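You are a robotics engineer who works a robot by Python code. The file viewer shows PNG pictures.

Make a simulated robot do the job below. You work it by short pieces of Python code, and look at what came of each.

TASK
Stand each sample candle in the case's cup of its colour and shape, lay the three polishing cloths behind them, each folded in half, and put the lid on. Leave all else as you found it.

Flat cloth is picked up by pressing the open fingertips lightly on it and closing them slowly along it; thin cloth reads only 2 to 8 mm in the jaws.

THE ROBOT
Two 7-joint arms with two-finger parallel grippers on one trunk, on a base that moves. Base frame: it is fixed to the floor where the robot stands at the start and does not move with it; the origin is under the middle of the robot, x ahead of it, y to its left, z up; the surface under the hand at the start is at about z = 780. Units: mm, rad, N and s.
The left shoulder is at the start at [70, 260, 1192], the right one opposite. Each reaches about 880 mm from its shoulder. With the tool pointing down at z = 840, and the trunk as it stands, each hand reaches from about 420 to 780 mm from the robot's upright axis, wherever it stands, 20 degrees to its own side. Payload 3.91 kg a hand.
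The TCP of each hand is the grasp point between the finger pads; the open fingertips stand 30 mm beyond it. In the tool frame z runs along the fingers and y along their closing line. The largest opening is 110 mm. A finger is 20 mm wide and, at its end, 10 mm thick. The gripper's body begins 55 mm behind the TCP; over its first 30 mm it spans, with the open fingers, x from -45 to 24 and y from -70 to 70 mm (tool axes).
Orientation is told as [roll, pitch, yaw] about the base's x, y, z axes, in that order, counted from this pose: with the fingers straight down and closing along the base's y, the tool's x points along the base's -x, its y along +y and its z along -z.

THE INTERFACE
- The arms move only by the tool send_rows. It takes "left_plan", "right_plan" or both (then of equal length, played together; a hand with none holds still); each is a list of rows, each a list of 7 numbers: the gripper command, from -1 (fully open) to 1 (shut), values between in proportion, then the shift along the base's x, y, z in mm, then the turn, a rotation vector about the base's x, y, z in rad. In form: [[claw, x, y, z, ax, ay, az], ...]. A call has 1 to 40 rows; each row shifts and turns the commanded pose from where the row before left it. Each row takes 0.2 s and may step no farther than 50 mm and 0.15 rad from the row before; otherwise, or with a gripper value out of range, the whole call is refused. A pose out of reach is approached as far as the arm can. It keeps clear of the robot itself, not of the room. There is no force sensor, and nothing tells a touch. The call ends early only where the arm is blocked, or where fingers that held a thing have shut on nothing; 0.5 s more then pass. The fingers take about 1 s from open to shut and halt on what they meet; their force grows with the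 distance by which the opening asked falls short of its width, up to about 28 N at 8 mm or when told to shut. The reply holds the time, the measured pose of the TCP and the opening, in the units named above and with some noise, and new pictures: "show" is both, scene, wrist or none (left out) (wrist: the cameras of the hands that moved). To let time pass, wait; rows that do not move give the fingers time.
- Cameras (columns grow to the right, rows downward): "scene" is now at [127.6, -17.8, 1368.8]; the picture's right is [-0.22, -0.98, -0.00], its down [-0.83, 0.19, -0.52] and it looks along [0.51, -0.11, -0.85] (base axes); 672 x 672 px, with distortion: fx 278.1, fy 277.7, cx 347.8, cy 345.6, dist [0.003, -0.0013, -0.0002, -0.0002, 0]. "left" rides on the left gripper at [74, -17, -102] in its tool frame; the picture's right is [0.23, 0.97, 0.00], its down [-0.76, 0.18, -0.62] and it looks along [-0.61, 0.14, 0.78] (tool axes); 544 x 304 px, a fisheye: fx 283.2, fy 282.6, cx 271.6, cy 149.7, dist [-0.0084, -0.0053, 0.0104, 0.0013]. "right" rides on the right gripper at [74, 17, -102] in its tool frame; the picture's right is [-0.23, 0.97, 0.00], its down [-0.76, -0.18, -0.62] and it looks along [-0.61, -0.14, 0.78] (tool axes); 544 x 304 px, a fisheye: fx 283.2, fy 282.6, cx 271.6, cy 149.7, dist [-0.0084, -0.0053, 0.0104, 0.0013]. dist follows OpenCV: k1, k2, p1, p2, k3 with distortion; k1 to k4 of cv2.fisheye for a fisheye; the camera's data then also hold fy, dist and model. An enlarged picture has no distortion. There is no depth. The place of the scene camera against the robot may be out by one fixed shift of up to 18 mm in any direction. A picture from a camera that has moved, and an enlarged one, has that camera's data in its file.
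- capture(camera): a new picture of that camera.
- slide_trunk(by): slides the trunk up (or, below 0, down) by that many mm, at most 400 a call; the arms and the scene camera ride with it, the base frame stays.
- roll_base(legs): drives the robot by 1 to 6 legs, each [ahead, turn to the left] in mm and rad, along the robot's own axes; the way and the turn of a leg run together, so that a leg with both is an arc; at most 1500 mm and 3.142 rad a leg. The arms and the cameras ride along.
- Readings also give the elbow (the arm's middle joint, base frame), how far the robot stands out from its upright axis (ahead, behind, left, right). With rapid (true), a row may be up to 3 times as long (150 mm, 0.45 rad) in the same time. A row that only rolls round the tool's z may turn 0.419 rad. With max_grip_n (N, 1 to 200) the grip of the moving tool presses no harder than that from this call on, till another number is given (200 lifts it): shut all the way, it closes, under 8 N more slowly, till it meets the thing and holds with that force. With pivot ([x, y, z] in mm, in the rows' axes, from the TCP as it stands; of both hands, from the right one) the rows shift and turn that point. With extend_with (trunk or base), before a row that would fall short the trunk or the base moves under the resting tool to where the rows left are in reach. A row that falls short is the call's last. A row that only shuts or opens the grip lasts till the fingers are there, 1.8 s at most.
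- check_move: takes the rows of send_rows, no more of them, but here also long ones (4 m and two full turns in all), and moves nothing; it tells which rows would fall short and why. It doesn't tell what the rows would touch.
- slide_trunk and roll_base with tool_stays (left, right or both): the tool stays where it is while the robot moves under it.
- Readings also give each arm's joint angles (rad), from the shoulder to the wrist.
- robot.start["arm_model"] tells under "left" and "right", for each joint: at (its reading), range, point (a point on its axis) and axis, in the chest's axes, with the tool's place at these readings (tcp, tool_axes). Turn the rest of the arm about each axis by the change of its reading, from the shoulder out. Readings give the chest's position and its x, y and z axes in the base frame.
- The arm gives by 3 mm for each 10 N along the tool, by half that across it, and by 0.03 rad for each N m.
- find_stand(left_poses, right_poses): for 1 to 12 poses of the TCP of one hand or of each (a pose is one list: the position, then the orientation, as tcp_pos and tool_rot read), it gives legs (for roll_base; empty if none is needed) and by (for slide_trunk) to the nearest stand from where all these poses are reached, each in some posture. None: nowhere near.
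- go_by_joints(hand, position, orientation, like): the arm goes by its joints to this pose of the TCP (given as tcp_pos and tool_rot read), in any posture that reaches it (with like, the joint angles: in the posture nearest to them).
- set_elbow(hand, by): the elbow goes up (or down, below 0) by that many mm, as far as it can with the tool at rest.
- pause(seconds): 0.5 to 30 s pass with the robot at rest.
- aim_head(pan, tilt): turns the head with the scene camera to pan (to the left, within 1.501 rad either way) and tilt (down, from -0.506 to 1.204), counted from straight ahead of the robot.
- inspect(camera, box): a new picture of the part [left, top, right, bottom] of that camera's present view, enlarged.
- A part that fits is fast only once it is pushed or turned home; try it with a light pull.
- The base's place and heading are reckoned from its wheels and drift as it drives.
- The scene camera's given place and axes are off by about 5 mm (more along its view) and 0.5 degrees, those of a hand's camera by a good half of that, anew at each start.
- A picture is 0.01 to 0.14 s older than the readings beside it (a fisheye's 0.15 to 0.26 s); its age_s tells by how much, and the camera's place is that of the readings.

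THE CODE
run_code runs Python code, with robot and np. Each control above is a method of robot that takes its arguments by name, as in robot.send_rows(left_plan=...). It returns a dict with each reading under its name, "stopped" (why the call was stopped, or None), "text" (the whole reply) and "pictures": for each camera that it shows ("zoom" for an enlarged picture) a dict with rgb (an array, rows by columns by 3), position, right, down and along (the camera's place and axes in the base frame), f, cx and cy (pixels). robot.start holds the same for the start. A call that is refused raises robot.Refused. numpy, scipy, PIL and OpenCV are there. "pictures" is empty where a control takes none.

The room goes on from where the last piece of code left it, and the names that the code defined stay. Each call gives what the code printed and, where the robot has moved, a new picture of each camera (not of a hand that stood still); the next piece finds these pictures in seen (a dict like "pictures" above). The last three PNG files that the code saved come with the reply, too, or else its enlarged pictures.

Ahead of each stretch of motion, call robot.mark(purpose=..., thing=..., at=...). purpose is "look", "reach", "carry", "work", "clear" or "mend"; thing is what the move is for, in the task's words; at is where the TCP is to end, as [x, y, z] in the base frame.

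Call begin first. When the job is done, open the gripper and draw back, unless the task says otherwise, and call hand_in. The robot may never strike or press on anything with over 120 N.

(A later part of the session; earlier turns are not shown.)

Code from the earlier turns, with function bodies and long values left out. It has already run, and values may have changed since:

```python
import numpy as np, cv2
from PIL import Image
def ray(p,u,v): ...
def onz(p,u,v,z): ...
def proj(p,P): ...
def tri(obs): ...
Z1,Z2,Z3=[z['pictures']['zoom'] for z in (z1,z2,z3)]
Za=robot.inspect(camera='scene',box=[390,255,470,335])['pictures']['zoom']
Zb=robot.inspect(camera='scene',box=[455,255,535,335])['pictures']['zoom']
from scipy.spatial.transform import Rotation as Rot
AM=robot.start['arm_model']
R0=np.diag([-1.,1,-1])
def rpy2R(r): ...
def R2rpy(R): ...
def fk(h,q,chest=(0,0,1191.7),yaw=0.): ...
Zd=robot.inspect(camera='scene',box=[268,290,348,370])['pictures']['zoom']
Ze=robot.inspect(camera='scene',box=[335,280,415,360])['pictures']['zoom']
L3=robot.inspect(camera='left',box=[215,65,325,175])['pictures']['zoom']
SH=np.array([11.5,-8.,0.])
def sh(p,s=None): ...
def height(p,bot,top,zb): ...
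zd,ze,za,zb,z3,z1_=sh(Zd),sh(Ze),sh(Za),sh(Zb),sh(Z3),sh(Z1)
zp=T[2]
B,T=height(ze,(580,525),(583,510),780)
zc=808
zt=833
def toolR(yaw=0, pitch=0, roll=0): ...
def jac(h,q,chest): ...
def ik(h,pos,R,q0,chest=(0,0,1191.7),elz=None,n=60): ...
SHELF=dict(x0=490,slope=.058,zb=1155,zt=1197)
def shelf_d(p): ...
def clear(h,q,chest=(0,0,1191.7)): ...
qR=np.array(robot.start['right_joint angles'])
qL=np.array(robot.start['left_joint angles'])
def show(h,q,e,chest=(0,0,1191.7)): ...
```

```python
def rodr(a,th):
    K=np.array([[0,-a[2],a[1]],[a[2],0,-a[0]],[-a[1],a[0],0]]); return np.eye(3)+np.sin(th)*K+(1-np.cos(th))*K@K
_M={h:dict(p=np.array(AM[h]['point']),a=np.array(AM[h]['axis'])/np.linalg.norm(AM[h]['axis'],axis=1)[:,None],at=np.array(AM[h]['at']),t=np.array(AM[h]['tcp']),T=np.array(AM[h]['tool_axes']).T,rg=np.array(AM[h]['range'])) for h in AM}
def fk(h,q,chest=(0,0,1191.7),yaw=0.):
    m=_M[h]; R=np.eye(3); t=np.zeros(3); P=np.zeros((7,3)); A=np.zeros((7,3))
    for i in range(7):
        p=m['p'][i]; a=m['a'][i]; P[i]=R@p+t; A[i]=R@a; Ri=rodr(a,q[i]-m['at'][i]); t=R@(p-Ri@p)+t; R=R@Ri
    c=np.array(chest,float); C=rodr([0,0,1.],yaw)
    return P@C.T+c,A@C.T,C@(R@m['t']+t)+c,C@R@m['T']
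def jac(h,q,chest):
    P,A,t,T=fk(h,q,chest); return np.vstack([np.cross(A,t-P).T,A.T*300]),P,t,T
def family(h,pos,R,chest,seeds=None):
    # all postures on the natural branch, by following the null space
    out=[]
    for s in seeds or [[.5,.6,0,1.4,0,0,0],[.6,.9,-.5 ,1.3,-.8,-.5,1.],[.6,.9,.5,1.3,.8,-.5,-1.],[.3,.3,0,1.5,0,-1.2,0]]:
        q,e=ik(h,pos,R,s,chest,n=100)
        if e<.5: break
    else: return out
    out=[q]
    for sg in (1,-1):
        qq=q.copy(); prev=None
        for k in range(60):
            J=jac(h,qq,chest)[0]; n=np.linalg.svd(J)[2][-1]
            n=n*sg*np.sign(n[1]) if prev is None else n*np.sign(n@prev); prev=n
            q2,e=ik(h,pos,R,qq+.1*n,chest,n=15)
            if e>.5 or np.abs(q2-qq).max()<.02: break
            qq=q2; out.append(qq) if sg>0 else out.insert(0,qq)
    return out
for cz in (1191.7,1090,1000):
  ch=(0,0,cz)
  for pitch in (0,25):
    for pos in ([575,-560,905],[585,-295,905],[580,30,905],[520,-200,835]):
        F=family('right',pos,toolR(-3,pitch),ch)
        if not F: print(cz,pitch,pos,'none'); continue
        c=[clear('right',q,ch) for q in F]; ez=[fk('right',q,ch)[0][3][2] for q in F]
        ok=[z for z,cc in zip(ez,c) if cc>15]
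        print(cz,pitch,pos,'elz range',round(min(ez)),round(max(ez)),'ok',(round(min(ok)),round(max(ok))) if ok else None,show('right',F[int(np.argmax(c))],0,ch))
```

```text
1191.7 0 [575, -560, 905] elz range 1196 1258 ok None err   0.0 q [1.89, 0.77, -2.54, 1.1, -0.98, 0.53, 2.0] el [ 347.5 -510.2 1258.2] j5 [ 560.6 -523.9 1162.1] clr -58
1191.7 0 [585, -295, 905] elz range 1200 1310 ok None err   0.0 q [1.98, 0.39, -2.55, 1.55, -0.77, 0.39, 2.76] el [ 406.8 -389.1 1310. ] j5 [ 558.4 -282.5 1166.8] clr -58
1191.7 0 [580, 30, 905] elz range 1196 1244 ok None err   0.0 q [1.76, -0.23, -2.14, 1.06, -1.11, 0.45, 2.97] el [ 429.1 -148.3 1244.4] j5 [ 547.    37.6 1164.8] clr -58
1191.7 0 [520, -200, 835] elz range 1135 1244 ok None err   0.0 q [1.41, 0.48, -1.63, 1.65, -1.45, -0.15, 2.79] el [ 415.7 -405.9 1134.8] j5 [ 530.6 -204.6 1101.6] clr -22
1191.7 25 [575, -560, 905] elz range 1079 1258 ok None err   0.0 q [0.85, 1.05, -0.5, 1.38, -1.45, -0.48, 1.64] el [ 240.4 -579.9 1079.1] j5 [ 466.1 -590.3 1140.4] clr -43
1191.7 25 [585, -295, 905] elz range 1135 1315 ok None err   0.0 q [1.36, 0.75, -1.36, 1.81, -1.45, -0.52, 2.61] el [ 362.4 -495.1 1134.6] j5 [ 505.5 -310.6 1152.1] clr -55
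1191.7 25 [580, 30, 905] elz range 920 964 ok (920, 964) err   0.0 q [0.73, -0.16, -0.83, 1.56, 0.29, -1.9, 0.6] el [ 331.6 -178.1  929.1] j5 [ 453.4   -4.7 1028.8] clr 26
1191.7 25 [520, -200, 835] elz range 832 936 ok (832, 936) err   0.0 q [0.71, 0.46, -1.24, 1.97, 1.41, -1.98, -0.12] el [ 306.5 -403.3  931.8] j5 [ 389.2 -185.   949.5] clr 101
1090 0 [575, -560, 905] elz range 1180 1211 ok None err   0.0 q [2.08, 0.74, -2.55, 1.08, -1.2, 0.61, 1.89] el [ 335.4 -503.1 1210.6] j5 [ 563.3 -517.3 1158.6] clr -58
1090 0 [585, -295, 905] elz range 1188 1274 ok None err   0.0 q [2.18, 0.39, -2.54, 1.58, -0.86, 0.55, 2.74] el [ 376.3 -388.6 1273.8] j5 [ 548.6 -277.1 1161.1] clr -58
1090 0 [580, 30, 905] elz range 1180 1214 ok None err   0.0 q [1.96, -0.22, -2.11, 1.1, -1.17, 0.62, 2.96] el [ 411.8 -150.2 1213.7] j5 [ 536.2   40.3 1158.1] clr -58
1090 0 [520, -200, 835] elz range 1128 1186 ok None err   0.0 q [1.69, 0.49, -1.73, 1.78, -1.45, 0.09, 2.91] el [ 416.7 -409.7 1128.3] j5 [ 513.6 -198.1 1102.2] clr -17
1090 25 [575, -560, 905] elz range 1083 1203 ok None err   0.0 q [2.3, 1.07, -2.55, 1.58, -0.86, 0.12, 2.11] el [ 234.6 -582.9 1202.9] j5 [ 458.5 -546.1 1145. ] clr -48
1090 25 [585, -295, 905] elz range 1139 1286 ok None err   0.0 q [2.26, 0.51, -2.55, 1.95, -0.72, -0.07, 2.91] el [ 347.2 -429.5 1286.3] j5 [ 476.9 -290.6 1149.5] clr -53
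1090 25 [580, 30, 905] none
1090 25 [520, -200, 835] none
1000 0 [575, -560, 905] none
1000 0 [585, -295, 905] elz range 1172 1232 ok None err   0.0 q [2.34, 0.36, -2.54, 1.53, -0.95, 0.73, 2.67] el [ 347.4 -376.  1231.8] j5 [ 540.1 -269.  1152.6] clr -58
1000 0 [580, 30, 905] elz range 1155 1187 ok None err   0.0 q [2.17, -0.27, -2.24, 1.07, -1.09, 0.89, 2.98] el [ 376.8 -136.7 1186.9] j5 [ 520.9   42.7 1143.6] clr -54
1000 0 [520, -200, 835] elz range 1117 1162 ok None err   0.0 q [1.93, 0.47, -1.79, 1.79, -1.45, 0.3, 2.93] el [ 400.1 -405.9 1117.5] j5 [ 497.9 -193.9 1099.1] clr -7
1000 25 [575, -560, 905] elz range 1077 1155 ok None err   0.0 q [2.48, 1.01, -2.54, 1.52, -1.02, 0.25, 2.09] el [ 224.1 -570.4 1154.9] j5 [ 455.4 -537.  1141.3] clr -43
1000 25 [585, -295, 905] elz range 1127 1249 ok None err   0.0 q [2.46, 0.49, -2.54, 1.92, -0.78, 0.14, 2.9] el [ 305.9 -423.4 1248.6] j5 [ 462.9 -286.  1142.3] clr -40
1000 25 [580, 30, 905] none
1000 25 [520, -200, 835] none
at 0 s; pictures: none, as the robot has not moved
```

```python
AX={'right':np.array([[0,-1,0],[-1,0,0],[0,0,-1],[0,-1,0],[-1,0,0],[0,-1,0],[0,0,-1.]]),'left':np.array([[0,-1,0],[1,0,0],[0,0,1],[0,-1,0],[1,0,0],[0,-1,0],[0,0,1.]])}
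_q4=np.linspace(0.22,2.6,400); _SE=np.array([-31.1,0,378.4]); _EP=np.array([31.,0,232.1])
_SF=np.array([_EP+rodr([0,-1,0],-a)@_SE for a in _q4]); _d=np.linalg.norm(_SF,axis=1)
def allik(h,pos,R,chest=(0,0,1191.7),yaw=0.,n7=72,marg=.05):
    C=rodr([0,0,1.],yaw); pos=C.T@(np.array(pos,float)-np.array(chest)); R=C.T@R
    ax=AX[h]; S=np.array([69.8,260.2 if h=='left' else -260,0]); W=pos-R[:,2]*190; G=R@R0.T; rg=_M[h]['rg']; out=[]
    g6=np.linspace(-2.01,2.01,161)
    for q7 in np.linspace(-3,3,n7):
        H=G@rodr(ax[6],-q7); v=H.T@(S-W)
        x=np.cos(g6)*v[0]-np.sin(g6)*v[2]; z=np.sin(g6)*v[0]+np.cos(g6)*v[2]-77.5
        d=np.sqrt(x*x+v[1]**2+z*z); f=x-np.interp(-d,-_d,_SF[:,0]); okd=(d<_d[0])&(d>_d[-1])
        for i in np.where((f[:-1]*f[1:]<0)&okd[:-1]&okd[1:])[0]:
            q6=g6[i]+(g6[i+1]-g6[i])*f[i]/(f[i]-f[i+1]); L=H@rodr(ax[5],-q6); SL=L.T@(S-W)-[0,0,77.5]
            dd=np.linalg.norm(SL); q4=np.interp(-dd,-_d,_q4); zf=np.interp(-dd,-_d,_SF[:,2]); sg=np.sign(zf)
            q5=np.arctan2(sg*SL[1],sg*SL[2])*ax[4][0]
            U=L@rodr(ax[4],-q5)@rodr(ax[3],-q4); e=Rot.from_matrix(U).as_euler('YXZ')
            for ee in (e,np.array([e[0]+np.pi,np.pi-e[1],e[2]+np.pi])):
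                q=np.array([-ee[0],ee[1]*ax[1][0],ee[2]*ax[2][2],q4,q5,q6,q7]); q[:3]=(q[:3]+np.pi)%(2*np.pi)-np.pi
                if np.all(q>rg[:,0]+marg) and np.all(q<rg[:,1]-marg): out.append(q)
    return out
def lim(h,q): rg=_M[h]['rg']; return min((q-rg[:,0]).min(),(rg[:,1]-q).min())
Q=allik('right',[580,30,905],toolR(-3,25)); print(len(Q),[fk('right',q)[2] for q in Q[::5]])
Q=allik('left',[580,30,905],toolR(-3,25)); print(len(Q),[fk('left',q)[2] for q in Q[::5]])
poses=[[575,-560,905],[500,-550,835],[585,-295,905],[510,-310,835],[580,30,905],[525,30,840],[512,-200,840],[512,-200,905]]
for cx in (0,-80):
 for cz in (1191.7,1290,1390):
  for pitch in (0,15,30):
    ch=(cx,0,cz); s=''
    for pos in poses:
        Q=[q for q in allik('right',pos,toolR(-3,pitch),ch) if q[1]<1.5]
        sc_=[(min(clear('right',q,ch)/200,lim('right',q),(fk('right',q,ch)[0][3][2]-860)/200),q) for q in Q]
        if not sc_: s+='  none     '; continue
        b=max(sc_,key=lambda a:a[0]); s+=f' {b[0]:5.2f}/{fk("right",b[1],ch)[0][3][2]:4.0f}'
    print(cx,cz,pitch,s)
```

```text
14 [array([580.1,  30.2, 905.2]), array([580.1,  30.2, 905.1]), array([580.1,  30.2, 905. ])]
9 [array([580. ,  30.1, 905. ]), array([580. ,  30.2, 905. ])]
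0 1191.7 0  -0.29/1250 -0.09/1168 -0.29/1300 -0.19/1196 -0.29/1203 -0.19/1258 -0.27/1205  none     
0 1191.7 15  -0.29/1206  0.05/ 875 -0.29/1229  0.01/1113 -0.29/1302  0.07/ 889  none       none     
0 1191.7 30   0.17/ 911  0.35/1047  0.10/ 881  0.18/1110  0.16/ 921  0.20/ 902  0.15/ 917  0.01/1327
0 1290 0   0.04/1036  0.17/ 975 -0.29/1331  0.06/ 939  0.04/1035  0.12/ 993 -0.21/1176 -0.29/1252
0 1290 15   0.07/1003  0.33/ 956  0.07/ 965  0.29/ 923  0.07/1027  0.24/ 969  0.27/ 925  0.07/ 935
0 1290 30   0.17/ 994  0.46/ 958  0.17/ 949  0.35/1013  0.17/1003  0.40/ 974  0.37/ 935  0.27/ 921
0 1390 0  -0.04/1133  0.36/1077  0.04/1097  0.39/1045 -0.01/1132  0.17/1120  0.36/1045  0.04/1038
0 1390 15   0.07/1092  0.42/1055  0.07/1051  0.43/1026  0.07/1099  0.29/1087  0.40/1027  0.08/1023
0 1390 30   0.17/1074  0.57/1039  0.17/1035  0.57/1018  0.17/1075  0.41/1092  0.56/1019  0.27/1020
-80 1191.7 0   0.04/1098  0.07/ 943 -0.29/1267 -0.08/1144  none       0.07/1067 -0.13/1167 -0.29/1227
-80 1191.7 15   0.07/1010  0.20/ 910  0.07/ 933  0.08/ 877  0.07/ 990  0.14/ 933  0.08/ 877 -0.13/1271
-80 1191.7 30   0.17/ 958  0.37/1056  0.17/ 901  0.23/1103  0.17/ 958  0.27/ 914  0.17/1116  0.12/ 889
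-80 1290 0  -0.06/1144  0.39/1047  0.04/1045  0.18/ 977  none       0.10/1116  0.17/ 980 -0.29/1226
-80 1290 15   0.07/1069  0.42/ 995  0.07/1034  0.38/ 966  0.07/1065  0.22/1067  0.36/ 970  0.08/ 964
-80 1290 30   0.17/1036  0.56/ 978  0.17/ 995  0.52/ 965  0.17/1030  0.35/1053  0.54/ 969  0.27/ 959
-80 1390 0   none       none      -0.05/1144  0.37/1078  none       none       0.35/1080  0.04/1098
-80 1390 15  -0.04/1183  0.42/1099  0.07/1096  0.43/1049 -0.02/1186  0.15/1150  0.40/1050  0.08/1079
-80 1390 30   0.16/1121  0.56/1072  0.17/1072  0.57/1036  0.17/1130  0.28/1129  0.56/1047  0.27/1036
at 0 s; pictures: none, as the robot has not moved
```

```python
def clothR(h,lean=0,p=0,yaw=-4,flip=False):
    s=90 if (h=='right')!=flip else -90
    return (Rot.from_euler('z',yaw,degrees=True)*Rot.from_euler('y',-lean,degrees=True)*Rot.from_euler('z',s,degrees=True)*Rot.from_euler('y',-p,degrees=True)).as_matrix()@R0
def best(h,tip,R,ch,yaw=0.):
    pos=np.array(tip)-R[:,2]*30
    Q=[q for q in allik(h,pos,R,ch,yaw) if q[1]<1.6 and q[0]<1.7]
    s=[(min(clear(h,q,ch) /100 if yaw==0 else 9,lim(h,q),(fk(h,q,ch,yaw)[0][3][2]-870)/200),q) for q in Q]
    return max(s,key=lambda a:a[0]) if s else (None,None)
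for cx in (0,-100):
 for cz in (1191.7,1260,1330,1400):
  ch=(cx,0,cz)
  for h,dy in (('left',100),('right',-100)):
    s=''
    for tip,lean in (([320,-74,780],0),([320,-74,930],15),([450,-82,960],45),([620,-92,930],55),([690,-96,860],45),([745,-100,795],40)):
        b,q=best(h,np.array(tip)+[dy*.07,dy,0],clothR(h,lean),ch)
        s+='   none    ' if q is None else f' {b:5.2f}/{fk(h,q,ch)[0][3][2]:4.0f}'
    print(cx,cz,h[0],s)
```

```text
0 1191.7 l  -0.01/1210   none       none      0.42/ 956  0.48/ 997  0.38/1034
0 1191.7 r    none       none       none      0.41/ 960  0.35/ 941  0.67/1011
0 1260 l   0.13/1237   none       none      0.57/1008  0.51/1047  0.31/1068
0 1260 r  -0.23/1228   none       none      0.53/ 987  0.67/1004  0.76/1042
0 1330 l   0.28/1159   none      0.20/1070  0.57/1054  0.47/1085   none    
0 1330 r   0.20/1134   none      0.13/1130  0.58/1006  0.77/1037  0.64/1073
0 1400 l   0.40/1179  0.10/1026  0.36/1147  0.57/1128  0.37/1140   none    
0 1400 r   0.48/1180  0.17/1039  0.31/1119  0.58/1035  0.68/1087  0.33/1140
-100 1191.7 l   0.35/1212   none      0.08/ 908  0.52/1008  0.36/1066   none    
-100 1191.7 r   0.13/1135   none       none      0.48/ 974  0.61/ 993  0.52/1039
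-100 1260 l   0.39/1190   none      0.25/ 976  0.55/1062  0.30/1103   none    
-100 1260 r   0.41/1202   none      0.25/ 928  0.58/1024  0.67/1036   none    
-100 1330 l   0.38/1198  0.13/1296  0.42/1045  0.53/1129   none       none    
-100 1330 r   0.45/1209   none      0.41/ 985  0.58/1023  0.61/1085   none    
-100 1400 l   0.40/1186  0.33/1347  0.62/1167  0.46/1179   none       none    
-100 1400 r   0.52/1207  0.25/1357  0.57/1087  0.58/1082  0.46/1154   none
at 0 s; pictures: none, as the robot has not moved
```

```python
def pick(h,pos,R,ch,yaw=0.,want=None):
    Q=[q for q in allik(h,pos,R,ch,yaw,n7=120) if q[1]<1.6 and q[0]<1.7]
    for q in Q[::max(1,len(Q)//8)]: print('    ',show(h,q,0,ch),'lim %.2f'%lim(h,q))
    return Q
def sim_j(h,qa,qb,ch):
    for s in np.linspace(0,1,9):
        q=qa+(qb-qa)*s; P,A,t,T=fk(h,q,ch); print(f'  {s:.2f} tcp {t} el {P[3]} w {P[5]} z {T[:,2].round(2).tolist()} clr {clear(h,q,ch):.0f}')
ch=(0,0,1330)
print('right'); QR=pick('right',[430,-400,960],toolR(-3.5,25),ch)
print('left'); QL=pick('left',[330,330,1000],clothR('left',10,0),ch)
print('left'); QL2=pick('left',[330,400,1000],toolR(-40,15),ch)
```

```text
right
     err   0.0 q [0.04, 0.43, -0.12, 2.2, 1.1, -1.93, -0.73] el [ 115.  -413.8  985.9] j5 [ 315.4 -344.2 1085.1] clr 68 lim 0.08
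     err   0.0 q [0.04, 0.19, 0.16, 2.21, 0.69, -1.9, -0.68] el [ 114.1 -335.4  960.6] j5 [ 312.  -346.5 1085.4] clr 68 lim 0.10
     err   0.0 q [0.09, -0.01, 0.41, 2.21, 0.31, -1.89, -0.63] el [ 132.4 -266.8  955.6] j5 [ 309.3 -349.1 1085.1] clr 68 lim 0.11
     err   0.0 q [0.19, -0.19, 0.66, 2.21, -0.05, -1.89, -0.58] el [ 165.1 -208.1  966.1] j5 [ 307.  -352.  1084.3] clr 68 lim 0.12
     err   0.0 q [0.34, -0.33, 0.94, 2.21, -0.41, -1.9, -0.53] el [ 209.9 -162.4  990.8] j5 [ 305.3 -355.2 1083.2] clr 68 lim 0.08
     err   0.0 q [0.72, 1.17, -0.98, 2.2, -1.26, -0.72, 2.39] el [ 195.1 -598.6 1212.9] j5 [ 357.1 -429.9 1201.1] clr 52 lim 0.21
     err   0.0 q [1.57, 1.17, -2.14, 2.21, -0.81, -0.68, 2.45] el [ 241.5 -598.1 1313.1] j5 [ 356.6 -426.7 1202.7] clr 53 lim 0.31
     err   0.0 q [1.69, -0.07, 2.31, 2.2, 1.08, -0.7, 2.7] el [ 448.8 -258.  1354.6] j5 [ 364.6 -417.3 1205.1] clr 38 lim 0.26
left
left
     err   0.0 q [0.66, 1.41, -0.88, 2.41, -1.25, -0.3, 1.74] el [ 136.4  630.4 1275.7] j5 [ 295.   459.2 1255.9] clr 164 lim 0.11
at 0 s; pictures: none, as the robot has not moved
```

```python
ch=(0,0,1390)
print('right'); QR=pick('right',[440,-400,960],toolR(-3.5,25),ch)
cand=min(QR,key=lambda q:abs(q[4]-.3)+abs(q[5]+1.6))
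print(cand.round(2).tolist()); sim_j('right',qR,cand,ch)
print('left'); QL=pick('left',[330,330,950],clothR('left',10,0),ch)
print('left'); QL2=pick('left',[330,400,1000],toolR(-40,15),ch)
print('left'); QL3=pick('left',[330,330,1000],toolR(-94,10),ch)
print('left'); QL4=pick('left',[320,26,812],toolR(-94,0),ch)
print('right'); QR4=pick('right',[320,-174,812],toolR(86,0),ch)
```

```text
right
     err   0.0 q [0.06, 0.26, -0.05, 2.01, 1.34, -1.77, -1.13] el [ 122.9 -353.9 1026. ] j5 [ 341.5 -324.9 1105. ] clr 59 lim 0.13
     err   0.0 q [0.04, 0.07, 0.19, 2.04, 0.89, -1.71, -0.98] el [ 116.8 -292.6 1014.7] j5 [ 330.  -329.2 1104.2] clr 59 lim 0.29
     err   0.0 q [0.06, -0.07, 0.39, 2.06, 0.5, -1.69, -0.83] el [ 122.4 -246.7 1014.2] j5 [ 320.4 -335.6 1102. ] clr 59 lim 0.32
     err   0.0 q [0.11, -0.18, 0.59, 2.06, 0.13, -1.68, -0.68] el [ 137.6 -209.2 1019.9] j5 [ 312.3 -343.5 1099.2] clr 59 lim 0.22
     err   0.0 q [0.19, -0.27, 0.79, 2.06, -0.25, -1.68, -0.53] el [ 161.9 -180.  1030.4] j5 [ 305.8 -352.6 1096.2] clr 59 lim 0.13
     err   0.0 q [0.31, -0.34, 1.02, 2.05, -0.63, -1.7, -0.38] el [ 195.3 -159.5 1045.9] j5 [ 301.1 -362.9 1093.3] clr 59 lim 0.06
     err   0.0 q [0.44, 1.08, -0.79, 2.03, -1.07, -0.8, 2.09] el [ 173.7 -583.4 1220.7] j5 [ 359.1 -443.  1193.2] clr 50 lim 0.39
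     err   0.0 q [1.22, 1.15, -1.9, 2.05, -0.67, -0.72, 2.24] el [ 237.7 -593.  1319.1] j5 [ 361.7 -435.  1198.7] clr 47 lim 0.46
     err   0.0 q [1.61, -0.02, 2.47, 2.04, 0.85, -0.75, 2.85] el [ 449.3 -272.7 1380.9] j5 [ 380.7 -411.4 1205.2] clr 28 lim 0.10
[0.09, -0.14, 0.52, 2.06, 0.25, -1.68, -0.73]
  0.00 tcp [ 371.9 -522.8 1191.6] el [ 160.1 -595.6 1542.9] w [ 371.3 -522.2 1381.6] z [0.0, -0.0, -1.0] clr 81
  0.12 tcp [ 437.8 -502.4 1171.1] el [ 122.5 -630.  1456.6] w [ 364.9 -529.5 1344.5] z [0.38, 0.14, -0.91] clr 41
  0.25 tcp [ 495.8 -496.8 1180.8] el [  93.7 -637.7 1361.4] w [ 361.7 -528.9 1311.6] z [0.71, 0.17, -0.69] clr 14
  0.38 tcp [ 531.3 -515.6 1199.4] el [  76.  -618.3 1264.9] w [ 360.4 -523.2 1282.1] z [0.9, 0.04, -0.44] clr 0
  0.50 tcp [ 538.1 -550.8 1200.5] el [  70.5 -573.  1175.4] w [ 359.7 -513.4 1254. ] z [0.94, -0.2, -0.28] clr -14
  0.62 tcp [ 520.7 -579.4 1166.5] el [  76.3 -505.2 1100.3] w [ 359.  -498.6 1225.1] z [0.85, -0.43, -0.31] clr -24
  0.75 tcp [ 490.9 -573.7 1098.9] el [  91.  -419.6 1046.2] w [ 358.6 -476.1 1194.1] z [0.7, -0.51, -0.5] clr -9
  0.88 tcp [ 461.5 -514.1 1019.2] el [ 110.9 -322.5 1017.8] w [ 358.8 -442.6 1162.1] z [0.54, -0.38, -0.75] clr 32
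  1.00 tcp [ 440.  -399.8  960.1] el [ 131.5 -220.8 1017.4] w [ 359.8 -395.  1132.2] z [0.42, -0.03, -0.91] clr 59
left
     err   0.0 q [-0.19, -0.06, 0.26, 2.29, 0.15, -1.92, -2.04] el [  27.1  246.2 1012.9] j5 [ 236.7  303.9 1100. ] clr 162 lim 0.08
     err   0.0 q [1.53, -0.18, 2.48, 2.28, 0.9, -0.74, 1.13] el [ 444.2  210.1 1351.6] j5 [ 334.6  352.4 1201.4] clr 85 lim 0.09
left
left
left
     err   0.0 q [0.15, -0.06, -1.11, 1.47, 1.41, -1.68, -1.94] el [ 139.8  210.2 1020.2] j5 [246.4   3.3 993.5] clr 180 lim 0.06
     err   0.0 q [0.1, -0.02, -1.04, 1.55, 1.04, -1.66, -1.64] el [ 123.   226.5 1015.5] j5 [242.8  26.3 995.1] clr 180 lim 0.35
     err   0.0 q [0.05, 0.01, -0.94, 1.61, 0.64, -1.65, -1.34] el [ 107.7  237.3 1012.8] j5 [246.3  49.3 996.1] clr 180 lim 0.36
     err   0.0 q [0.01, 0.01, -0.82, 1.63, 0.21, -1.64, -1.03] el [  96.2  240.3 1011.7] j5 [256.5  70.2 996.6] clr 180 lim 0.37
     err   0.0 q [-0.01, -0.02, -0.68, 1.63, -0.23, -1.64, -0.73] el [  91.5  235.  1011.7] j5 [272.6  87.1 996.6] clr 180 lim 0.37
     err   0.0 q [-0.0, -0.05, -0.56, 1.6, -0.65, -1.65, -0.43] el [  95.6  223.5 1012.9] j5 [292.9  98.5 996.1] clr 180 lim 0.35
     err   0.0 q [0.03, -0.1, -0.46, 1.55, -1.05, -1.66, -0.13] el [ 107.7  208.9 1015.7] j5 [315.7 103.2 995.1] clr 180 lim 0.30
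     err   0.0 q [0.74, 0.09, -1.58, 1.48, -1.37, -0.81, 1.24] el [ 326.5  263.6 1110.2] j5 [ 374.2   40.9 1055.5] clr 98 lim 0.10
     err   0.0 q [1.08, -0.04, -2.17, 1.56, -0.99, -0.48, 1.54] el [ 394.3  218.1 1197.4] j5 [ 356.    24.9 1070.7] clr 46 lim 0.36
right
     err   0.0 q [0.01, 0.19, -0.83, 1.74, 1.33, -1.71, -1.99] el [  94.5 -309.2 1014.3] j5 [ 252.3 -137.8  991.2] clr 171 lim 0.13
     err   0.0 q [-0.08, 0.16, -0.67, 1.79, 0.92, -1.66, -1.74] el [  62.8 -301.6 1012.7] j5 [ 245.1 -155.7  994.8] clr 171 lim 0.34
     err   0.0 q [-0.15, 0.13, -0.52, 1.82, 0.52, -1.64, -1.49] el [  40.9 -292.5 1012.8] j5 [ 242.8 -175.   996.5] clr 171 lim 0.36
     err   0.0 q [-0.19, 0.08, -0.36, 1.84, 0.11, -1.64, -1.24] el [  27.7 -279.1 1013.1] j5 [ 245.4 -194.3  997. ] clr 171 lim 0.37
     err   0.0 q [-0.2, 0.02, -0.21, 1.83, -0.3, -1.64, -0.98] el [  24.6 -262.  1013. ] j5 [ 252.8 -212.2  996.9] clr 171 lim 0.37
     err   0.0 q [-0.18, -0.04, -0.07, 1.81, -0.71, -1.65, -0.73] el [  31.5 -242.4 1012.7] j5 [ 264.5 -227.7  995.8] clr 171 lim 0.36
     err   0.0 q [-0.14, -0.11, 0.08, 1.77, -1.12, -1.68, -0.48] el [  47.3 -220.2 1013.1] j5 [ 279.8 -239.6  993.5] clr 171 lim 0.29
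     err   0.0 q [0.71, 0.49, -1.53, 1.75, -1.27, -0.8, 1.18] el [ 297.2 -409.8 1125.5] j5 [ 370.2 -198.5 1055.9] clr 91 lim 0.19
     err   0.0 q [1.1, 0.35, -2.2, 1.8, -0.87, -0.6, 1.44] el [ 385.1 -367.7 1208. ] j5 [ 362.9 -182.7 1066.2] clr 22 lim 0.37
at 0 s; pictures: none, as the robot has not moved
```

```python
def hand_pts(h,t,T):
    cy=-17 if h=='left' else 17
    L=[(0,65,30,8),(0,-65,30,8),(0,72,-20,10),(0,-72,-20,10),(74,cy,-105,30)]
    for x in (-45,24):
        for y in (-72,72):
            for z in (-55,-110): L.append((x,y,z,5))
    return [(t+T@np.array(l[:3]),l[3]) for l in L]
def clear_all(h,q,ch,yaw=0.):
    P,A,t,T=fk(h,q,ch,yaw); segs=[(P[1],P[3],65),(P[3],P[4],58),(P[4],P[5],52),(P[5],t-T[:,2]*100,50)]
    pts=[(a+(b-a)*s,r) for a,b,r in segs for s in np.linspace(0,1,10)]+hand_pts(h,t,T)
    cs=min(shelf_d(p)-r for p,r in pts)
    def tz(p): 
        top=900 if (p[0]>440 and p[1]>90) else (840 if p[0]>440 else 780)
        return np.hypot(max(0,p[2]-top),max(0,140-p[0]))
    return cs,min(tz(p)-r for p,r in pts)
def path_eval(h,qa,qb,ch):
    ss=np.linspace(0,1,13); C=np.array([clear_all(h,qa+(qb-qa)*s,ch) for s in ss]); Tt=np.array([fk(h,qa+(qb-qa)*s,ch)[2] for s in ss])
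    d=Tt[-1]-Tt[0]; u=np.clip((Tt-Tt[0])@d/(d@d),0,1); dev=np.linalg.norm(Tt-Tt[0]-u[:,None]*d,axis=1).max()
    return C[:,0].min(),C[:,1].min(),dev,min(Tt[0,2],Tt[-1,2])-Tt[:,2].min()
ch=(0,0,1191.7)
for pos,pit in [([440,-450,920],40),([440,-450,920],30),([420,-500,920],40),([450,-480,900],35),([450,-480,950],45)]:
    for q in [q for q in allik('right',pos,toolR(-3.5,pit),ch,n7=40) if q[1]<1.6 and q[0]<1.7 and q[6]<1]:
        print(pos,pit,q.round(2).tolist(),fk('right',q,ch)[0][3],np.round(path_eval('right',qR,q,ch)))
for cz in (1191.7,1390):
  ch=(0,0,cz); res=[]
  for pos in ([330,330,950],[330,450,950],[400,350,950],[300,550,950],[400,450,1000],[400,300,1000]):
    for yw,pit in ((0,30),(0,45),(-45,20),(-90,10),(-30,30)):
      for q in [q for q in allik('left',pos,toolR(yw,pit),ch,n7=30) if q[1]<1.6 and q[0]<1.2 and q[5]<-1.0]:
        e=path_eval('left',qL,q,ch); res.append((min(e[0],e[1],200-e[2]+30),pos,yw,pit,q.round(2).tolist(),np.round(e)))
  res.sort(key=lambda a:-a[0]); print(cz)
  for r in res[:8]: print(r)
```

```text
1191.7
1390
(np.float64(-0.8140142755569855), [330, 330, 950], 0, 30, [-0.09, 1.02, -0.58, 2.35, -0.71, -1.15, 1.76], array([ -1.,  88., 114.,   0.]))
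(np.float64(-6.591239192186549), [400, 300, 1000], 0, 45, [-0.23, 0.73, -0.44, 2.36, 0.12, -1.2, 0.72], array([ -7., 116., 175.,   0.]))
(np.float64(-8.951615820085998), [400, 300, 1000], 0, 45, [0.24, 0.97, -1.29, 2.37, 0.92, -1.19, 0.52], array([ -9., 113., 129.,   0.]))
(np.float64(-10.0), [400, 300, 1000], 0, 45, [-0.29, 0.37, 0.07, 2.37, -0.67, -1.19, 0.93], array([-10., 134., 211.,   0.]))
(np.float64(-20.311422163667373), [400, 300, 1000], 0, 30, [-0.09, 0.42, -0.42, 2.36, 0.89, -1.66, -0.31], array([ -8., 128., 250.,   0.]))
(np.float64(-68.98820551586306), [400, 350, 950], 0, 45, [-0.15, -0.16, 0.78, 2.18, -1.2, -1.01, 0.52], array([-27., 135., 299.,   0.]))
(np.float64(-132.50870130428882), [400, 450, 1000], 0, 30, [-0.01, 0.25, 0.22, 2.16, 1.29, -1.91, -1.34], array([-22., 116., 363.,   0.]))
(np.float64(-166.31005046352317), [330, 330, 950], 0, 30, [-0.23, -0.26, 0.27, 2.35, 0.98, -1.57, -1.34], array([ -7.,  97., 396.,   0.]))
at 0 s; pictures: none, as the robot has not moved
```

```python
def rise(h,q,z1,z0=1191.7):
    _,_,t,T=fk(h,q,(0,0,z0))
    for z in np.linspace(z0,z1,20): q,e=ik(h,t,T,q,(0,0,z))
    return q,e
ch=(0,0,1390)
qR2,e=rise('right',qR,1390); print(show('right',qR2,e,ch))
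qL2,e=rise('left',qL,1390); print(show('left',qL2,e,ch))
for q in allik('right',[372,-523,992],toolR(),ch,n7=100): print('  R',show('right',q,0,ch))
for q in allik('left',[386,-23,1077],toolR(),ch,n7=100): print('  L',show('left',q,0,ch))
def search(h,q0,ch,poss,oris,n=6):
    res=[]
    for pos in poss:
      for yw,pit in oris:
        for q in [q for q in allik(h,pos,toolR(yw,pit),ch,n7=30) if q[1]<1.6 and q[0]<1.2 and q[5]<-1.0]:
            e=path_eval(h,q0,q,ch); res.append((round(float(min(e[0],e[1],200-e[2]+30,lim(h,q)*300))),pos,yw,pit,q.round(2).tolist(),np.round(e)))
    res.sort(key=lambda a:-a[0])
    for r in res[:n]: print(r)
    return res
rr=search('right',qR2,ch,[[440,-400,950],[440,-480,930],[400,-450,930],[450,-350,930]],[(-3.5,25),(-3.5,30)])
rl=search('left',qL2,ch,[[330,330,950],[330,450,950],[400,350,950],[300,250,950],[350,200,950],[400,300,950]],[(0,30),(0,45),(-45,20),(-90,10),(-30,30)])
```

```text
err   0.0 q [-1.11, 2.04, 0.28, 1.9, -0.68, -0.05, 2.2] el [ 242.9 -593.7 1442.7] j5 [ 373.6 -525.4 1260.8] clr 38
err   0.0 q [2.05, -0.32, -2.36, 1.93, -0.56, 0.15, -2.57] el [ 391.8  119.  1533.2] j5 [ 376.1  -16.9 1343.1] clr 55
  R err   0.0 q [1.06, 1.34, -1.43, 1.84, -1.25, -0.2, 2.03] el [ 174.7 -620.8 1336. ] j5 [ 379.  -537.  1258.1] clr 36
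  R err   0.0 q [1.65, 1.3, -2.2, 1.86, -1.03, -0.13, 2.09] el [ 197.  -617.6 1381.6] j5 [ 377.1 -531.7 1259.1] clr 37
  R err   0.0 q [-1.07, 2.18, 0.05, 1.9, -0.46, -0.02, 2.27] el [ 276.9 -568.3 1468.6] j5 [ 372.8 -523.8 1259.7] clr 38
  R err   0.0 q [-1.07, 2.3, -0.1, 1.91, -0.27, 0.0, 2.33] el [ 304.8 -543.2 1483.2] j5 [ 371.9 -522.8 1259.8] clr 38
  R err   0.0 q [-1.1, 2.42, -0.23, 1.91, -0.09, 0.01, 2.39] el [ 332.2 -515.4 1490.5] j5 [ 371.4 -522.3 1259.7] clr 38
  R err   0.0 q [1.8, 0.3, 2.42, 1.89, 0.63, -0.04, 2.64] el [ 420.8 -392.9 1448. ] j5 [ 374.9 -524.3 1259.7] clr 37
  R err   0.0 q [1.71, 0.22, 2.28, 1.88, 0.82, -0.08, 2.7] el [ 433.9 -363.8 1419.4] j5 [ 377.6 -525.4 1259.5] clr 37
  R err   0.0 q [1.6, 0.14, 2.13, 1.86, 1.02, -0.13, 2.76] el [ 441.6 -337.3 1383.1] j5 [ 381.4 -526.5 1259.1] clr 35
  R err   0.0 q [1.46, 0.07, 1.95, 1.84, 1.24, -0.2, 2.82] el [ 442.  -314.6 1338. ] j5 [ 386.8 -527.7 1258.2] clr 33
  L err   0.0 q [1.63, -0.09, -1.82, 1.87, -1.31, -0.02, -2.76] el [ 443.8  196.  1404.2] j5 [ 387.4  -23.3 1344.5] clr 55
  L err   0.0 q [1.8, -0.15, -2.02, 1.9, -1.04, 0.06, -2.7] el [ 433.6  176.6 1459.5] j5 [ 381.8  -20.7 1344.4] clr 55
  L err   0.0 q [1.93, -0.23, -2.19, 1.92, -0.8, 0.11, -2.64] el [ 416.3  151.4 1500.7] j5 [ 378.4  -18.5 1344. ] clr 55
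  L err   0.0 q [2.04, -0.31, -2.34, 1.93, -0.58, 0.15, -2.58] el [ 394.3  122.7 1531.2] j5 [ 376.4  -16.6 1343.7] clr 55
(38, [450, -350, 930], -3.5, 25, [0.01, -0.15, 0.36, 2.01, 0.19, -1.55, -0.52], array([ 38.,  42., 116.,   3.]))
(38, [450, -350, 930], -3.5, 25, [0.03, -0.2, 0.5, 2.01, -0.17, -1.55, -0.31], array([ 38.,  44., 111.,   3.]))
(38, [450, -350, 930], -3.5, 25, [0.08, -0.24, 0.64, 2.0, -0.52, -1.56, -0.1], array([ 38.,  45., 112.,   3.]))
(38, [450, -350, 930], -3.5, 25, [0.23, 0.74, -0.39, 1.95, -1.33, -1.01, 1.97], array([ 38.,  55., 101.,  19.]))
(38, [450, -350, 930], -3.5, 30, [0.13, -0.26, 0.83, 1.99, -1.11, -1.45, 0.31], array([ 38.,  50., 106.,   2.]))
(38, [450, -350, 930], -3.5, 30, [0.16, -0.22, 0.85, 1.97, -1.33, -1.45, 0.52], array([ 38.,  50., 107.,   3.]))
(41, [330, 330, 950], 0, 30, [-0.09, 1.02, -0.58, 2.35, -0.71, -1.15, 1.76], array([ 41.,  49., 143.,   0.]))
(33, [300, 250, 950], -30, 30, [-0.07, 0.94, -0.64, 2.4, -0.75, -1.02, 1.34], array([ 39., 136., 157.,   0.]))
(29, [300, 250, 950], -30, 30, [0.88, 1.06, -2.1, 2.4, 0.23, -1.03, 1.14], array([ 29., 136.,  48.,   0.]))
(27, [300, 250, 950], 0, 30, [0.87, 0.89, -1.97, 2.42, -0.35, -1.48, 2.17], array([ 28., 131.,  50.,   0.]))
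(26, [300, 250, 950], 0, 30, [0.07, 0.88, -0.93, 2.43, -0.58, -1.45, 1.76], array([ 40., 136., 140.,   0.]))
(26, [300, 250, 950], 0, 30, [0.46, 0.94, -1.43, 2.43, -0.48, -1.47, 1.97], array([ 44., 136.,  83.,   0.]))
at 0 s; pictures: none, as the robot has not moved
```

```python
Sa=robot.inspect(camera='scene',box=[560,50,672,162])['pictures']['zoom']
Sb=robot.inspect(camera='scene',box=[340,130,420,210])['pictures']['zoom']
Image.fromarray(Sa['rgb']).save('Sa.png'); Image.fromarray(Sb['rgb']).save('Sb.png')
robot.mark(purpose='reach',thing='sample candles',at=[372,-523,992])
r=robot.slide_trunk(by=190,tool_stays='both'); print(r['text'])
```

```text
clock: 3.4
left_tcp_pos: [386.2, -23.9, 1075.5]
left_tool_rot: [0.0, 0.002, 0.0]
left_width: 110.0
left_joint angles: [2.072, -0.319, -2.346, 1.941, -0.555, 0.168, -2.566]
left_elbow: [389.0, 120.0, 1531.0]
right_tcp_pos: [371.5, -522.8, 992.0]
right_tool_rot: [0.0, -0.002, 0.0]
right_width: 110.0
right_joint angles: [-1.075, 2.033, 0.267, 1.909, -0.698, -0.045, 2.204]
right_elbow: [239.0, -595.0, 1439.0]
trunk travel left (down, up): [-892.0, 48.0]
robot x, y, heading: [0.7, 2.9, -0.004]
stands out: [460.0, 280.0, 330.0, 680.0]
chest position: [0.1, -0.3, 1381.0]
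chest axes: [[1.0, 0.0, -0.0001], [0.0, 1.0, 0.0002], [0.0001, -0.0002, 1.0]]
head pan, tilt: [-0.222, 1.023]
at 3 s; pictures: scene, Sa.png, Sb.png
```

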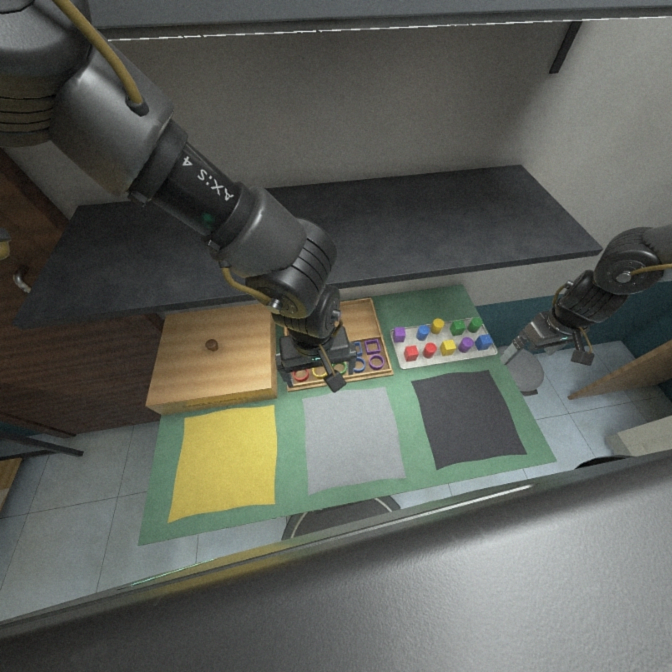

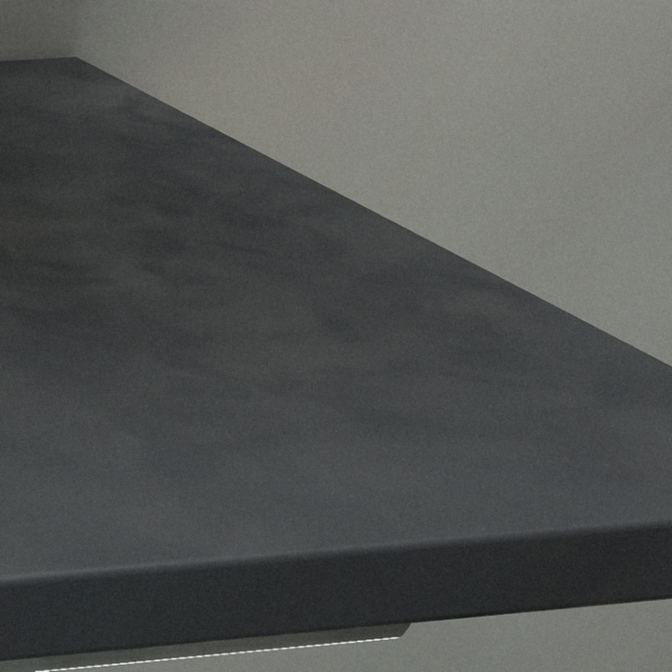

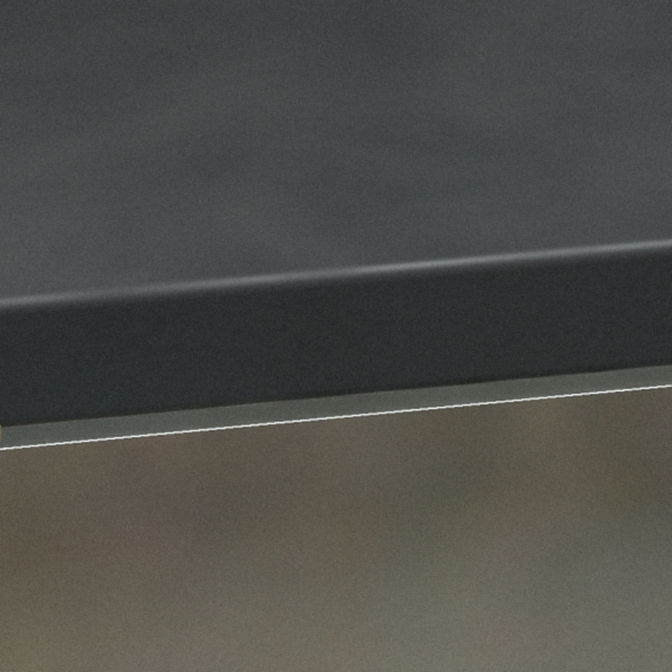

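```python
S1=seen['scene']
Sc=robot.inspect(camera='scene',box=[500,155,612,267])['pictures']['zoom']
Sd=robot.inspect(camera='scene',box=[360,235,440,315])['pictures']['zoom']
Se=robot.inspect(camera='scene',box=[480,0,672,192])['pictures']['zoom']
print(S1['position'])
```

```text
[ 127.6  -17.8 1558.1]
at 3 s; pictures: 021_zoom.png, 022_zoom.png, 023_zoom.png
```

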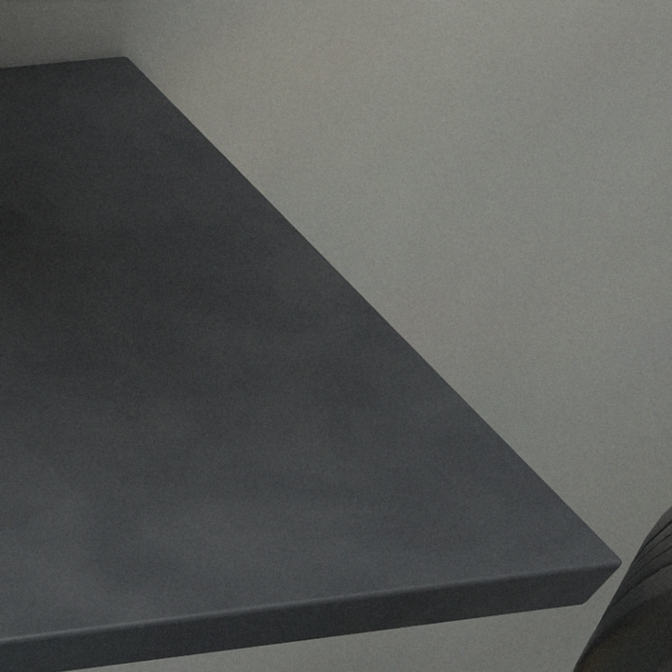

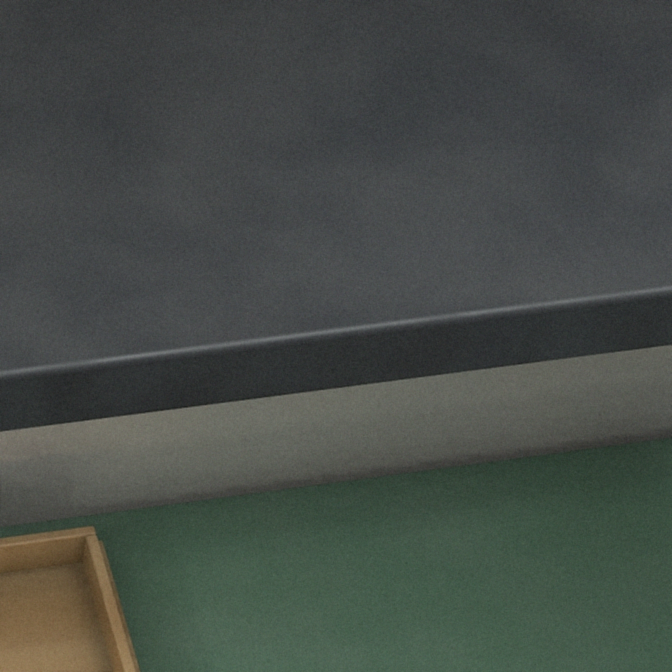

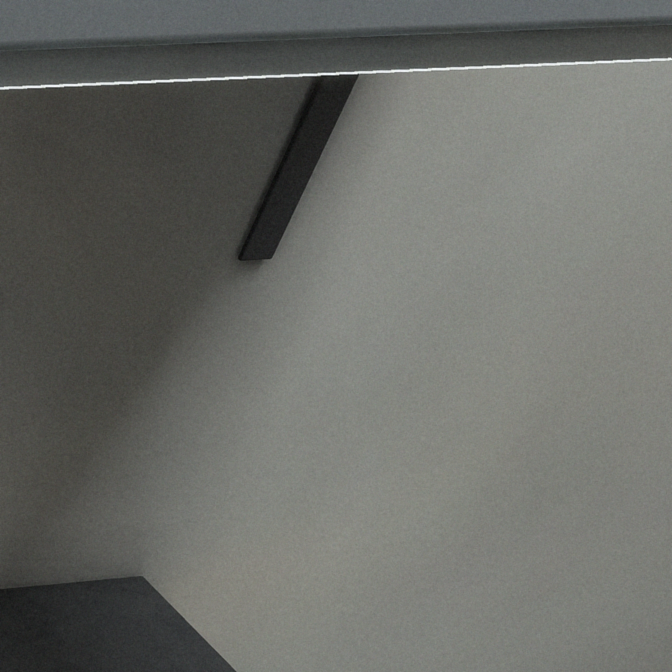

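```python
def plane(p,a,b):
    o,d1=ray(p,*a); _,d2=ray(p,*b); n=np.cross(d1,d2); return n/np.linalg.norm(n),o
def line_at(pl1,pl2,y):
    A=np.array([pl1[0],pl2[0],[0,1,0]]); return np.linalg.solve(A,[pl1[0]@pl1[1],pl2[0]@pl2[1],y])
print('back corner',tri([(sh(Sa),76,57),(sh(Sc),126,56)]))
top=(plane(sh(Sb),(0,301),(671,244)),plane(sh(Sd),(0,373),(671,290)))
bot=(plane(sh(Sb),(0,426),(671,365)),plane(sh(Sd),(0,431),(671,346)))
for y in (-500,-150,200): print(line_at(*top,y),line_at(*bot,y))
o,d=ray(sh(Sb),336,417); print('strip',[o+d*(x-o[0])/d[0] for x in (490,500,510,520)])
for uv in [(0,50),(671,24),(0,88),(671,58)]:
    o,d=ray(sh(Se),*uv); print(uv,[o+d*(x-o[0])/d[0] for x in (400,480,560)])
o,d=ray(sh(Se),255,260); print('bracket foot',o+d*(770-o[0])/d[0])
print(onz(sh(Sd),336,483,780))
```

```text
back corner (array([ 779. , -615.9, 1197.4]), [0.1, 0.1])
[ 462.1 -500.  1198. ] [ 461.1 -500.  1182. ]
[ 479.8 -150.  1199.4] [ 478.8 -150.  1183. ]
[ 497.5  200.  1200.9] [ 496.5  200.  1184.1]
strip [array([ 490. , -147.4, 1173.9]), array([ 500. , -150.8, 1168.4]), array([ 510. , -154.3, 1162.8]), array([ 520. , -157.8, 1157.2])]
(0, 50) [array([ 400. , -175.3, 1514.7]), array([ 480. , -221.2, 1501.4]), array([ 560. , -267. , 1488.1])]
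(671, 24) [array([ 400. , -330.8, 1513.1]), array([ 480. , -424.3, 1499.3]), array([ 560. , -517.8, 1485.5])]
(0, 88) [array([ 400. , -177.5, 1509.8]), array([ 480. , -224. , 1494.9]), array([ 560. , -270.5, 1480.1])]
(671, 58) [array([ 400. , -336.6, 1508.2]), array([ 480. , -431.9, 1492.9]), array([ 560. , -527.2, 1477.6])]
bracket foot [ 770.  -579.4 1370.1]
[ 783.9 -369.2  780. ]
at 3 s; pictures: none, as the robot has not moved
```

```python
def shelf_d(p):
    dx=max(0,480+.051*(p[1]+150)-p[0])
    return min(np.hypot(dx,max(0,1167-p[2],p[2]-1200)),np.hypot(dx,max(0,1483-p[2],p[2]-1525)))
st=r
def upd(r):
    global st; st=r; return r
def chest(): return np.array(st['chest position'])
qR=np.array(st['right_joint angles']); qL=np.array(st['left_joint angles']); ch=chest()
rr=search('right',qR,ch,[[440,-340,940],[450,-350,930],[430,-330,940]],[(-3.5,25)],n=14)
rl=search('left',qL,ch,[[330,330,950],[330,300,920],[350,300,930],[300,250,950],[350,200,950],[400,300,950],[320,280,950]],[(0,30),(0,45),(-45,20),(-90,10),(-30,30),(-60,30)],n=14)
```

```text
(37, [440, -340, 940], -3.5, 25, [-0.02, 0.11, -0.05, 2.07, 0.87, -1.64, -0.72], array([ 37.,  51., 115.,   3.]))
(37, [440, -340, 940], -3.5, 25, [-0.03, -0.05, 0.2, 2.09, 0.38, -1.62, -0.52], array([37., 51., 97.,  5.]))
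(37, [440, -340, 940], -3.5, 25, [0.01, -0.19, 0.44, 2.09, -0.11, -1.61, -0.31], array([37., 52., 92.,  5.]))
(37, [450, -350, 930], -3.5, 25, [0.0, -0.03, 0.16, 2.02, 0.62, -1.59, -0.72], array([ 37.,  42., 123.,   2.]))
(37, [450, -350, 930], -3.5, 25, [0.01, -0.12, 0.32, 2.03, 0.23, -1.58, -0.52], array([ 37.,  43., 110.,   3.]))
(37, [450, -350, 930], -3.5, 25, [0.04, -0.2, 0.49, 2.04, -0.16, -1.58, -0.31], array([ 37.,  44., 106.,   3.]))
(37, [450, -350, 930], -3.5, 25, [0.1, -0.27, 0.68, 2.03, -0.56, -1.59, -0.1], array([ 37.,  46., 109.,   2.]))
(37, [430, -330, 940], -3.5, 25, [-0.03, 0.22, -0.22, 2.1, 1.07, -1.65, -0.72], array([ 37.,  51., 109.,   2.]))
(37, [430, -330, 940], -3.5, 25, [-0.07, 0.01, 0.08, 2.12, 0.51, -1.62, -0.52], array([37., 50., 86.,  5.]))
(37, [430, -330, 940], -3.5, 25, [-0.04, -0.17, 0.36, 2.13, -0.03, -1.61, -0.31], array([37., 51., 78.,  6.]))
(28, [450, -350, 930], -3.5, 25, [0.03, 0.08, -0.01, 2.0, 1.03, -1.62, -0.93], array([ 28.,  42., 144.,   1.]))
(27, [440, -340, 940], -3.5, 25, [0.1, -0.31, 0.7, 2.08, -0.59, -1.62, -0.1], array([ 37.,  55., 102.,   3.]))
(25, [450, -350, 930], -3.5, 25, [0.2, -0.32, 0.87, 2.01, -0.96, -1.61, 0.1], array([ 37.,  49., 122.,   1.]))
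(25, [430, -330, 940], -3.5, 25, [0.06, -0.32, 0.65, 2.12, -0.56, -1.62, -0.1], array([37., 54., 88.,  5.]))
(12, [350, 200, 950], 0, 30, [0.09, 0.67, -0.93, 2.35, -0.05, -1.57, 1.14], array([ 12., 136., 188.,   0.]))
(10, [300, 250, 950], 0, 30, [-0.22, 0.73, -0.56, 2.45, -0.46, -1.45, 1.34], array([ 10., 136., 205.,   0.]))
(10, [300, 250, 950], 0, 30, [-0.01, 0.86, -0.86, 2.45, -0.42, -1.47, 1.55], array([ 10., 136., 158.,   0.]))
(10, [320, 280, 950], 0, 30, [0.1, 0.98, -1.17, 2.42, 0.43, -1.36, 0.93], array([ 10.,  87., 158.,   0.]))
(9, [330, 330, 950], 0, 30, [-0.09, 0.96, -0.45, 2.38, -1.02, -1.15, 1.97], array([  9.,  48., 141.,   0.]))
(9, [320, 280, 950], 0, 30, [-0.16, 0.83, -0.87, 2.42, 0.61, -1.37, 0.52], array([  9., 110., 219.,   0.]))
(9, [320, 280, 950], 0, 30, [-0.04, 0.92, -1.02, 2.42, 0.53, -1.37, 0.72], array([  9.,  98., 188.,   0.]))
(9, [320, 280, 950], 0, 30, [0.24, 1.03, -1.32, 2.42, 0.31, -1.36, 1.14], array([  9.,  77., 128.,   0.]))
(7, [300, 250, 950], 0, 30, [0.31, 0.95, -1.27, 2.45, -0.36, -1.48, 1.76], array([  7., 136., 106.,   0.]))
(7, [300, 250, 950], -30, 30, [0.26, 1.09, -1.15, 2.43, -0.44, -1.04, 1.34], array([  7., 136., 105.,   0.]))
(4, [320, 280, 950], 0, 30, [0.4, 1.06, -1.48, 2.42, 0.18, -1.35, 1.34], array([ 4., 68., 99.,  0.]))
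(2, [400, 300, 950], 0, 30, [0.53, 0.93, -1.03, 2.24, -1.19, -1.11, 2.38], array([ 2., 28., 58.,  0.]))
(2, [400, 300, 950], 0, 45, [0.55, 0.97, -1.78, 2.24, 1.03, -1.1, 0.72], array([  2.,  62., 118.,   0.]))
(1, [300, 250, 950], 0, 30, [0.7, 0.95, -1.76, 2.45, -0.29, -1.49, 1.97], array([  1., 136.,  60.,   0.]))
at 3 s; pictures: none, as the robot has not moved
```

```python
from scipy.spatial.transform import Slerp
CMD={}
def cur(h): return np.array(st[h+'_tcp_pos'],float),rpy2R(st[h+'_tool_rot'])
def qof(h): return np.array(st[h+'_joint angles'])
def claw(w): return float(np.clip(1-2*w/110,-1,1))
def byaw(): 
    a=np.array(st['chest axes']); return float(np.arctan2(a[0][1],a[0][0]))
def mkrows(p0,Ra,way):
    # way: list of (pos,R,claw,n rows or None,step)
    rows=[]; poses=[]; p=np.array(p0,float); R=Ra
    for w in way:
        p1=np.array(w[0],float); R1=R if w[1] is None else w[1]; step=w[3] if len(w)>3 else 40
        rv=Rot.from_matrix(R1@R.T).as_rotvec()
        n=int(-step) if step<0 else max(1,int(np.ceil(np.linalg.norm(p1-p)/step-1e-6)),int(np.ceil(np.linalg.norm(rv)/.13)))
        for k in range(n):
            rows.append([w[2]]+((p1-p)/n).tolist()+(rv/n).tolist()); poses.append((p+(p1-p)*(k+1)/n,Rot.from_rotvec(rv*(k+1)/n).as_matrix()@R))
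        p,R=p1,R1
    return rows,poses
def simulate(h,poses,q=None,ch=None,yaw=None,verbose=False):
    q=qof(h) if q is None else q; ch=chest() if ch is None else np.array(ch,float); yaw=byaw() if yaw is None else yaw
    C=rodr([0,0,1.],yaw); out=[]
    for p,R in poses:
        q,e=ik(h,C.T@(p-ch),C.T@R,q,(0,0,0)); c=clear_all(h,q,ch,yaw); el=fk(h,q,ch,yaw)[0][3]
        out.append((e,c[0],lim(h,q),el[2]))
        if verbose: print(f'   {p} e {e:.1f} shelf {c[0]:.0f} lim {lim(h,q):.2f} el {el} q {q.round(2).tolist()}')
    o=np.array(out); return dict(err=round(o[:,0].max(),1),shelf=round(o[:,1].min()),lim=round(o[:,2].min(),2),elz=(round(o[:,3].min()),round(o[:,3].max()))),q
rows,poses=mkrows(*cur('left'),[([350,150,1060],None,-1,45),([330,380,1040],None,-1,45)])
print(simulate('left',poses,verbose=True))
```

```text
[ 377.1   19.6 1071.6] e 0.0 shelf 32 lim 0.16 el [ 398.3  147.8 1535.1] q [2.07, -0.25, -2.39, 2.06, -0.54, 0.07, -2.58]
   [ 368.1   63.1 1067.8] e 0.0 shelf 26 lim 0.12 el [ 406.2  176.6 1536.3] q [2.07, -0.17, -2.44, 2.18, -0.53, -0.02, -2.62]
   [ 359.1  106.5 1063.9] e 0.0 shelf 21 lim 0.06 el [ 413.3  208.3 1534.7] q [2.06, -0.09, -2.51, 2.27, -0.52, -0.12, -2.67]
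   [ 350.  150. 1060.] e 0.0 shelf 15 lim 0.02 el [ 420.9  252.3 1525.8] q [2.03, 0.03, -2.55, 2.35, -0.55, -0.2, -2.75]
   [ 346.7  188.3 1056.7] e 0.0 shelf 15 lim 0.02 el [ 423.6  307.8 1510.8] q [1.99, 0.17, -2.55, 2.4, -0.63, -0.25, -2.84]
   [ 343.3  226.7 1053.3] e 0.0 shelf 25 lim 0.02 el [ 416.2  365.6 1495.7] q [1.96, 0.33, -2.55, 2.42, -0.7, -0.29, -2.94]
   [ 340.  265. 1050.] e 19.4 shelf 58 lim 0.02 el [ 391.1  449.9 1452.1] q [1.86, 0.58, -2.37, 2.44, -0.95, -0.3, -2.98]
   [ 336.7  303.3 1046.7] e 55.0 shelf 101 lim 0.02 el [ 342.2  524.8 1387. ] q [1.64, 0.84, -2.03, 2.45, -1.26, -0.27, -2.98]
   [ 333.3  341.7 1043.3] e 102.5 shelf 98 lim 0.02 el [ 293.2  566.3 1356.5] q [1.5, 1.02, -1.82, 2.42, -1.39, -0.26, -2.98]
   [ 330.  380. 1040.] e 156.0 shelf 96 lim 0.02 el [ 248.2  593.9 1348.2] q [1.42, 1.15, -1.72, 2.38, -1.41, -0.25, -2.98]
({'err': np.float64(156.0), 'shelf': 15, 'lim': np.float64(0.02), 'elz': (1348, 1536)}, array([ 1.4,  1.2, -1.7,  2.4, -1.4, -0.3, -3. ]))
at 3 s; pictures: none, as the robot has not moved
```

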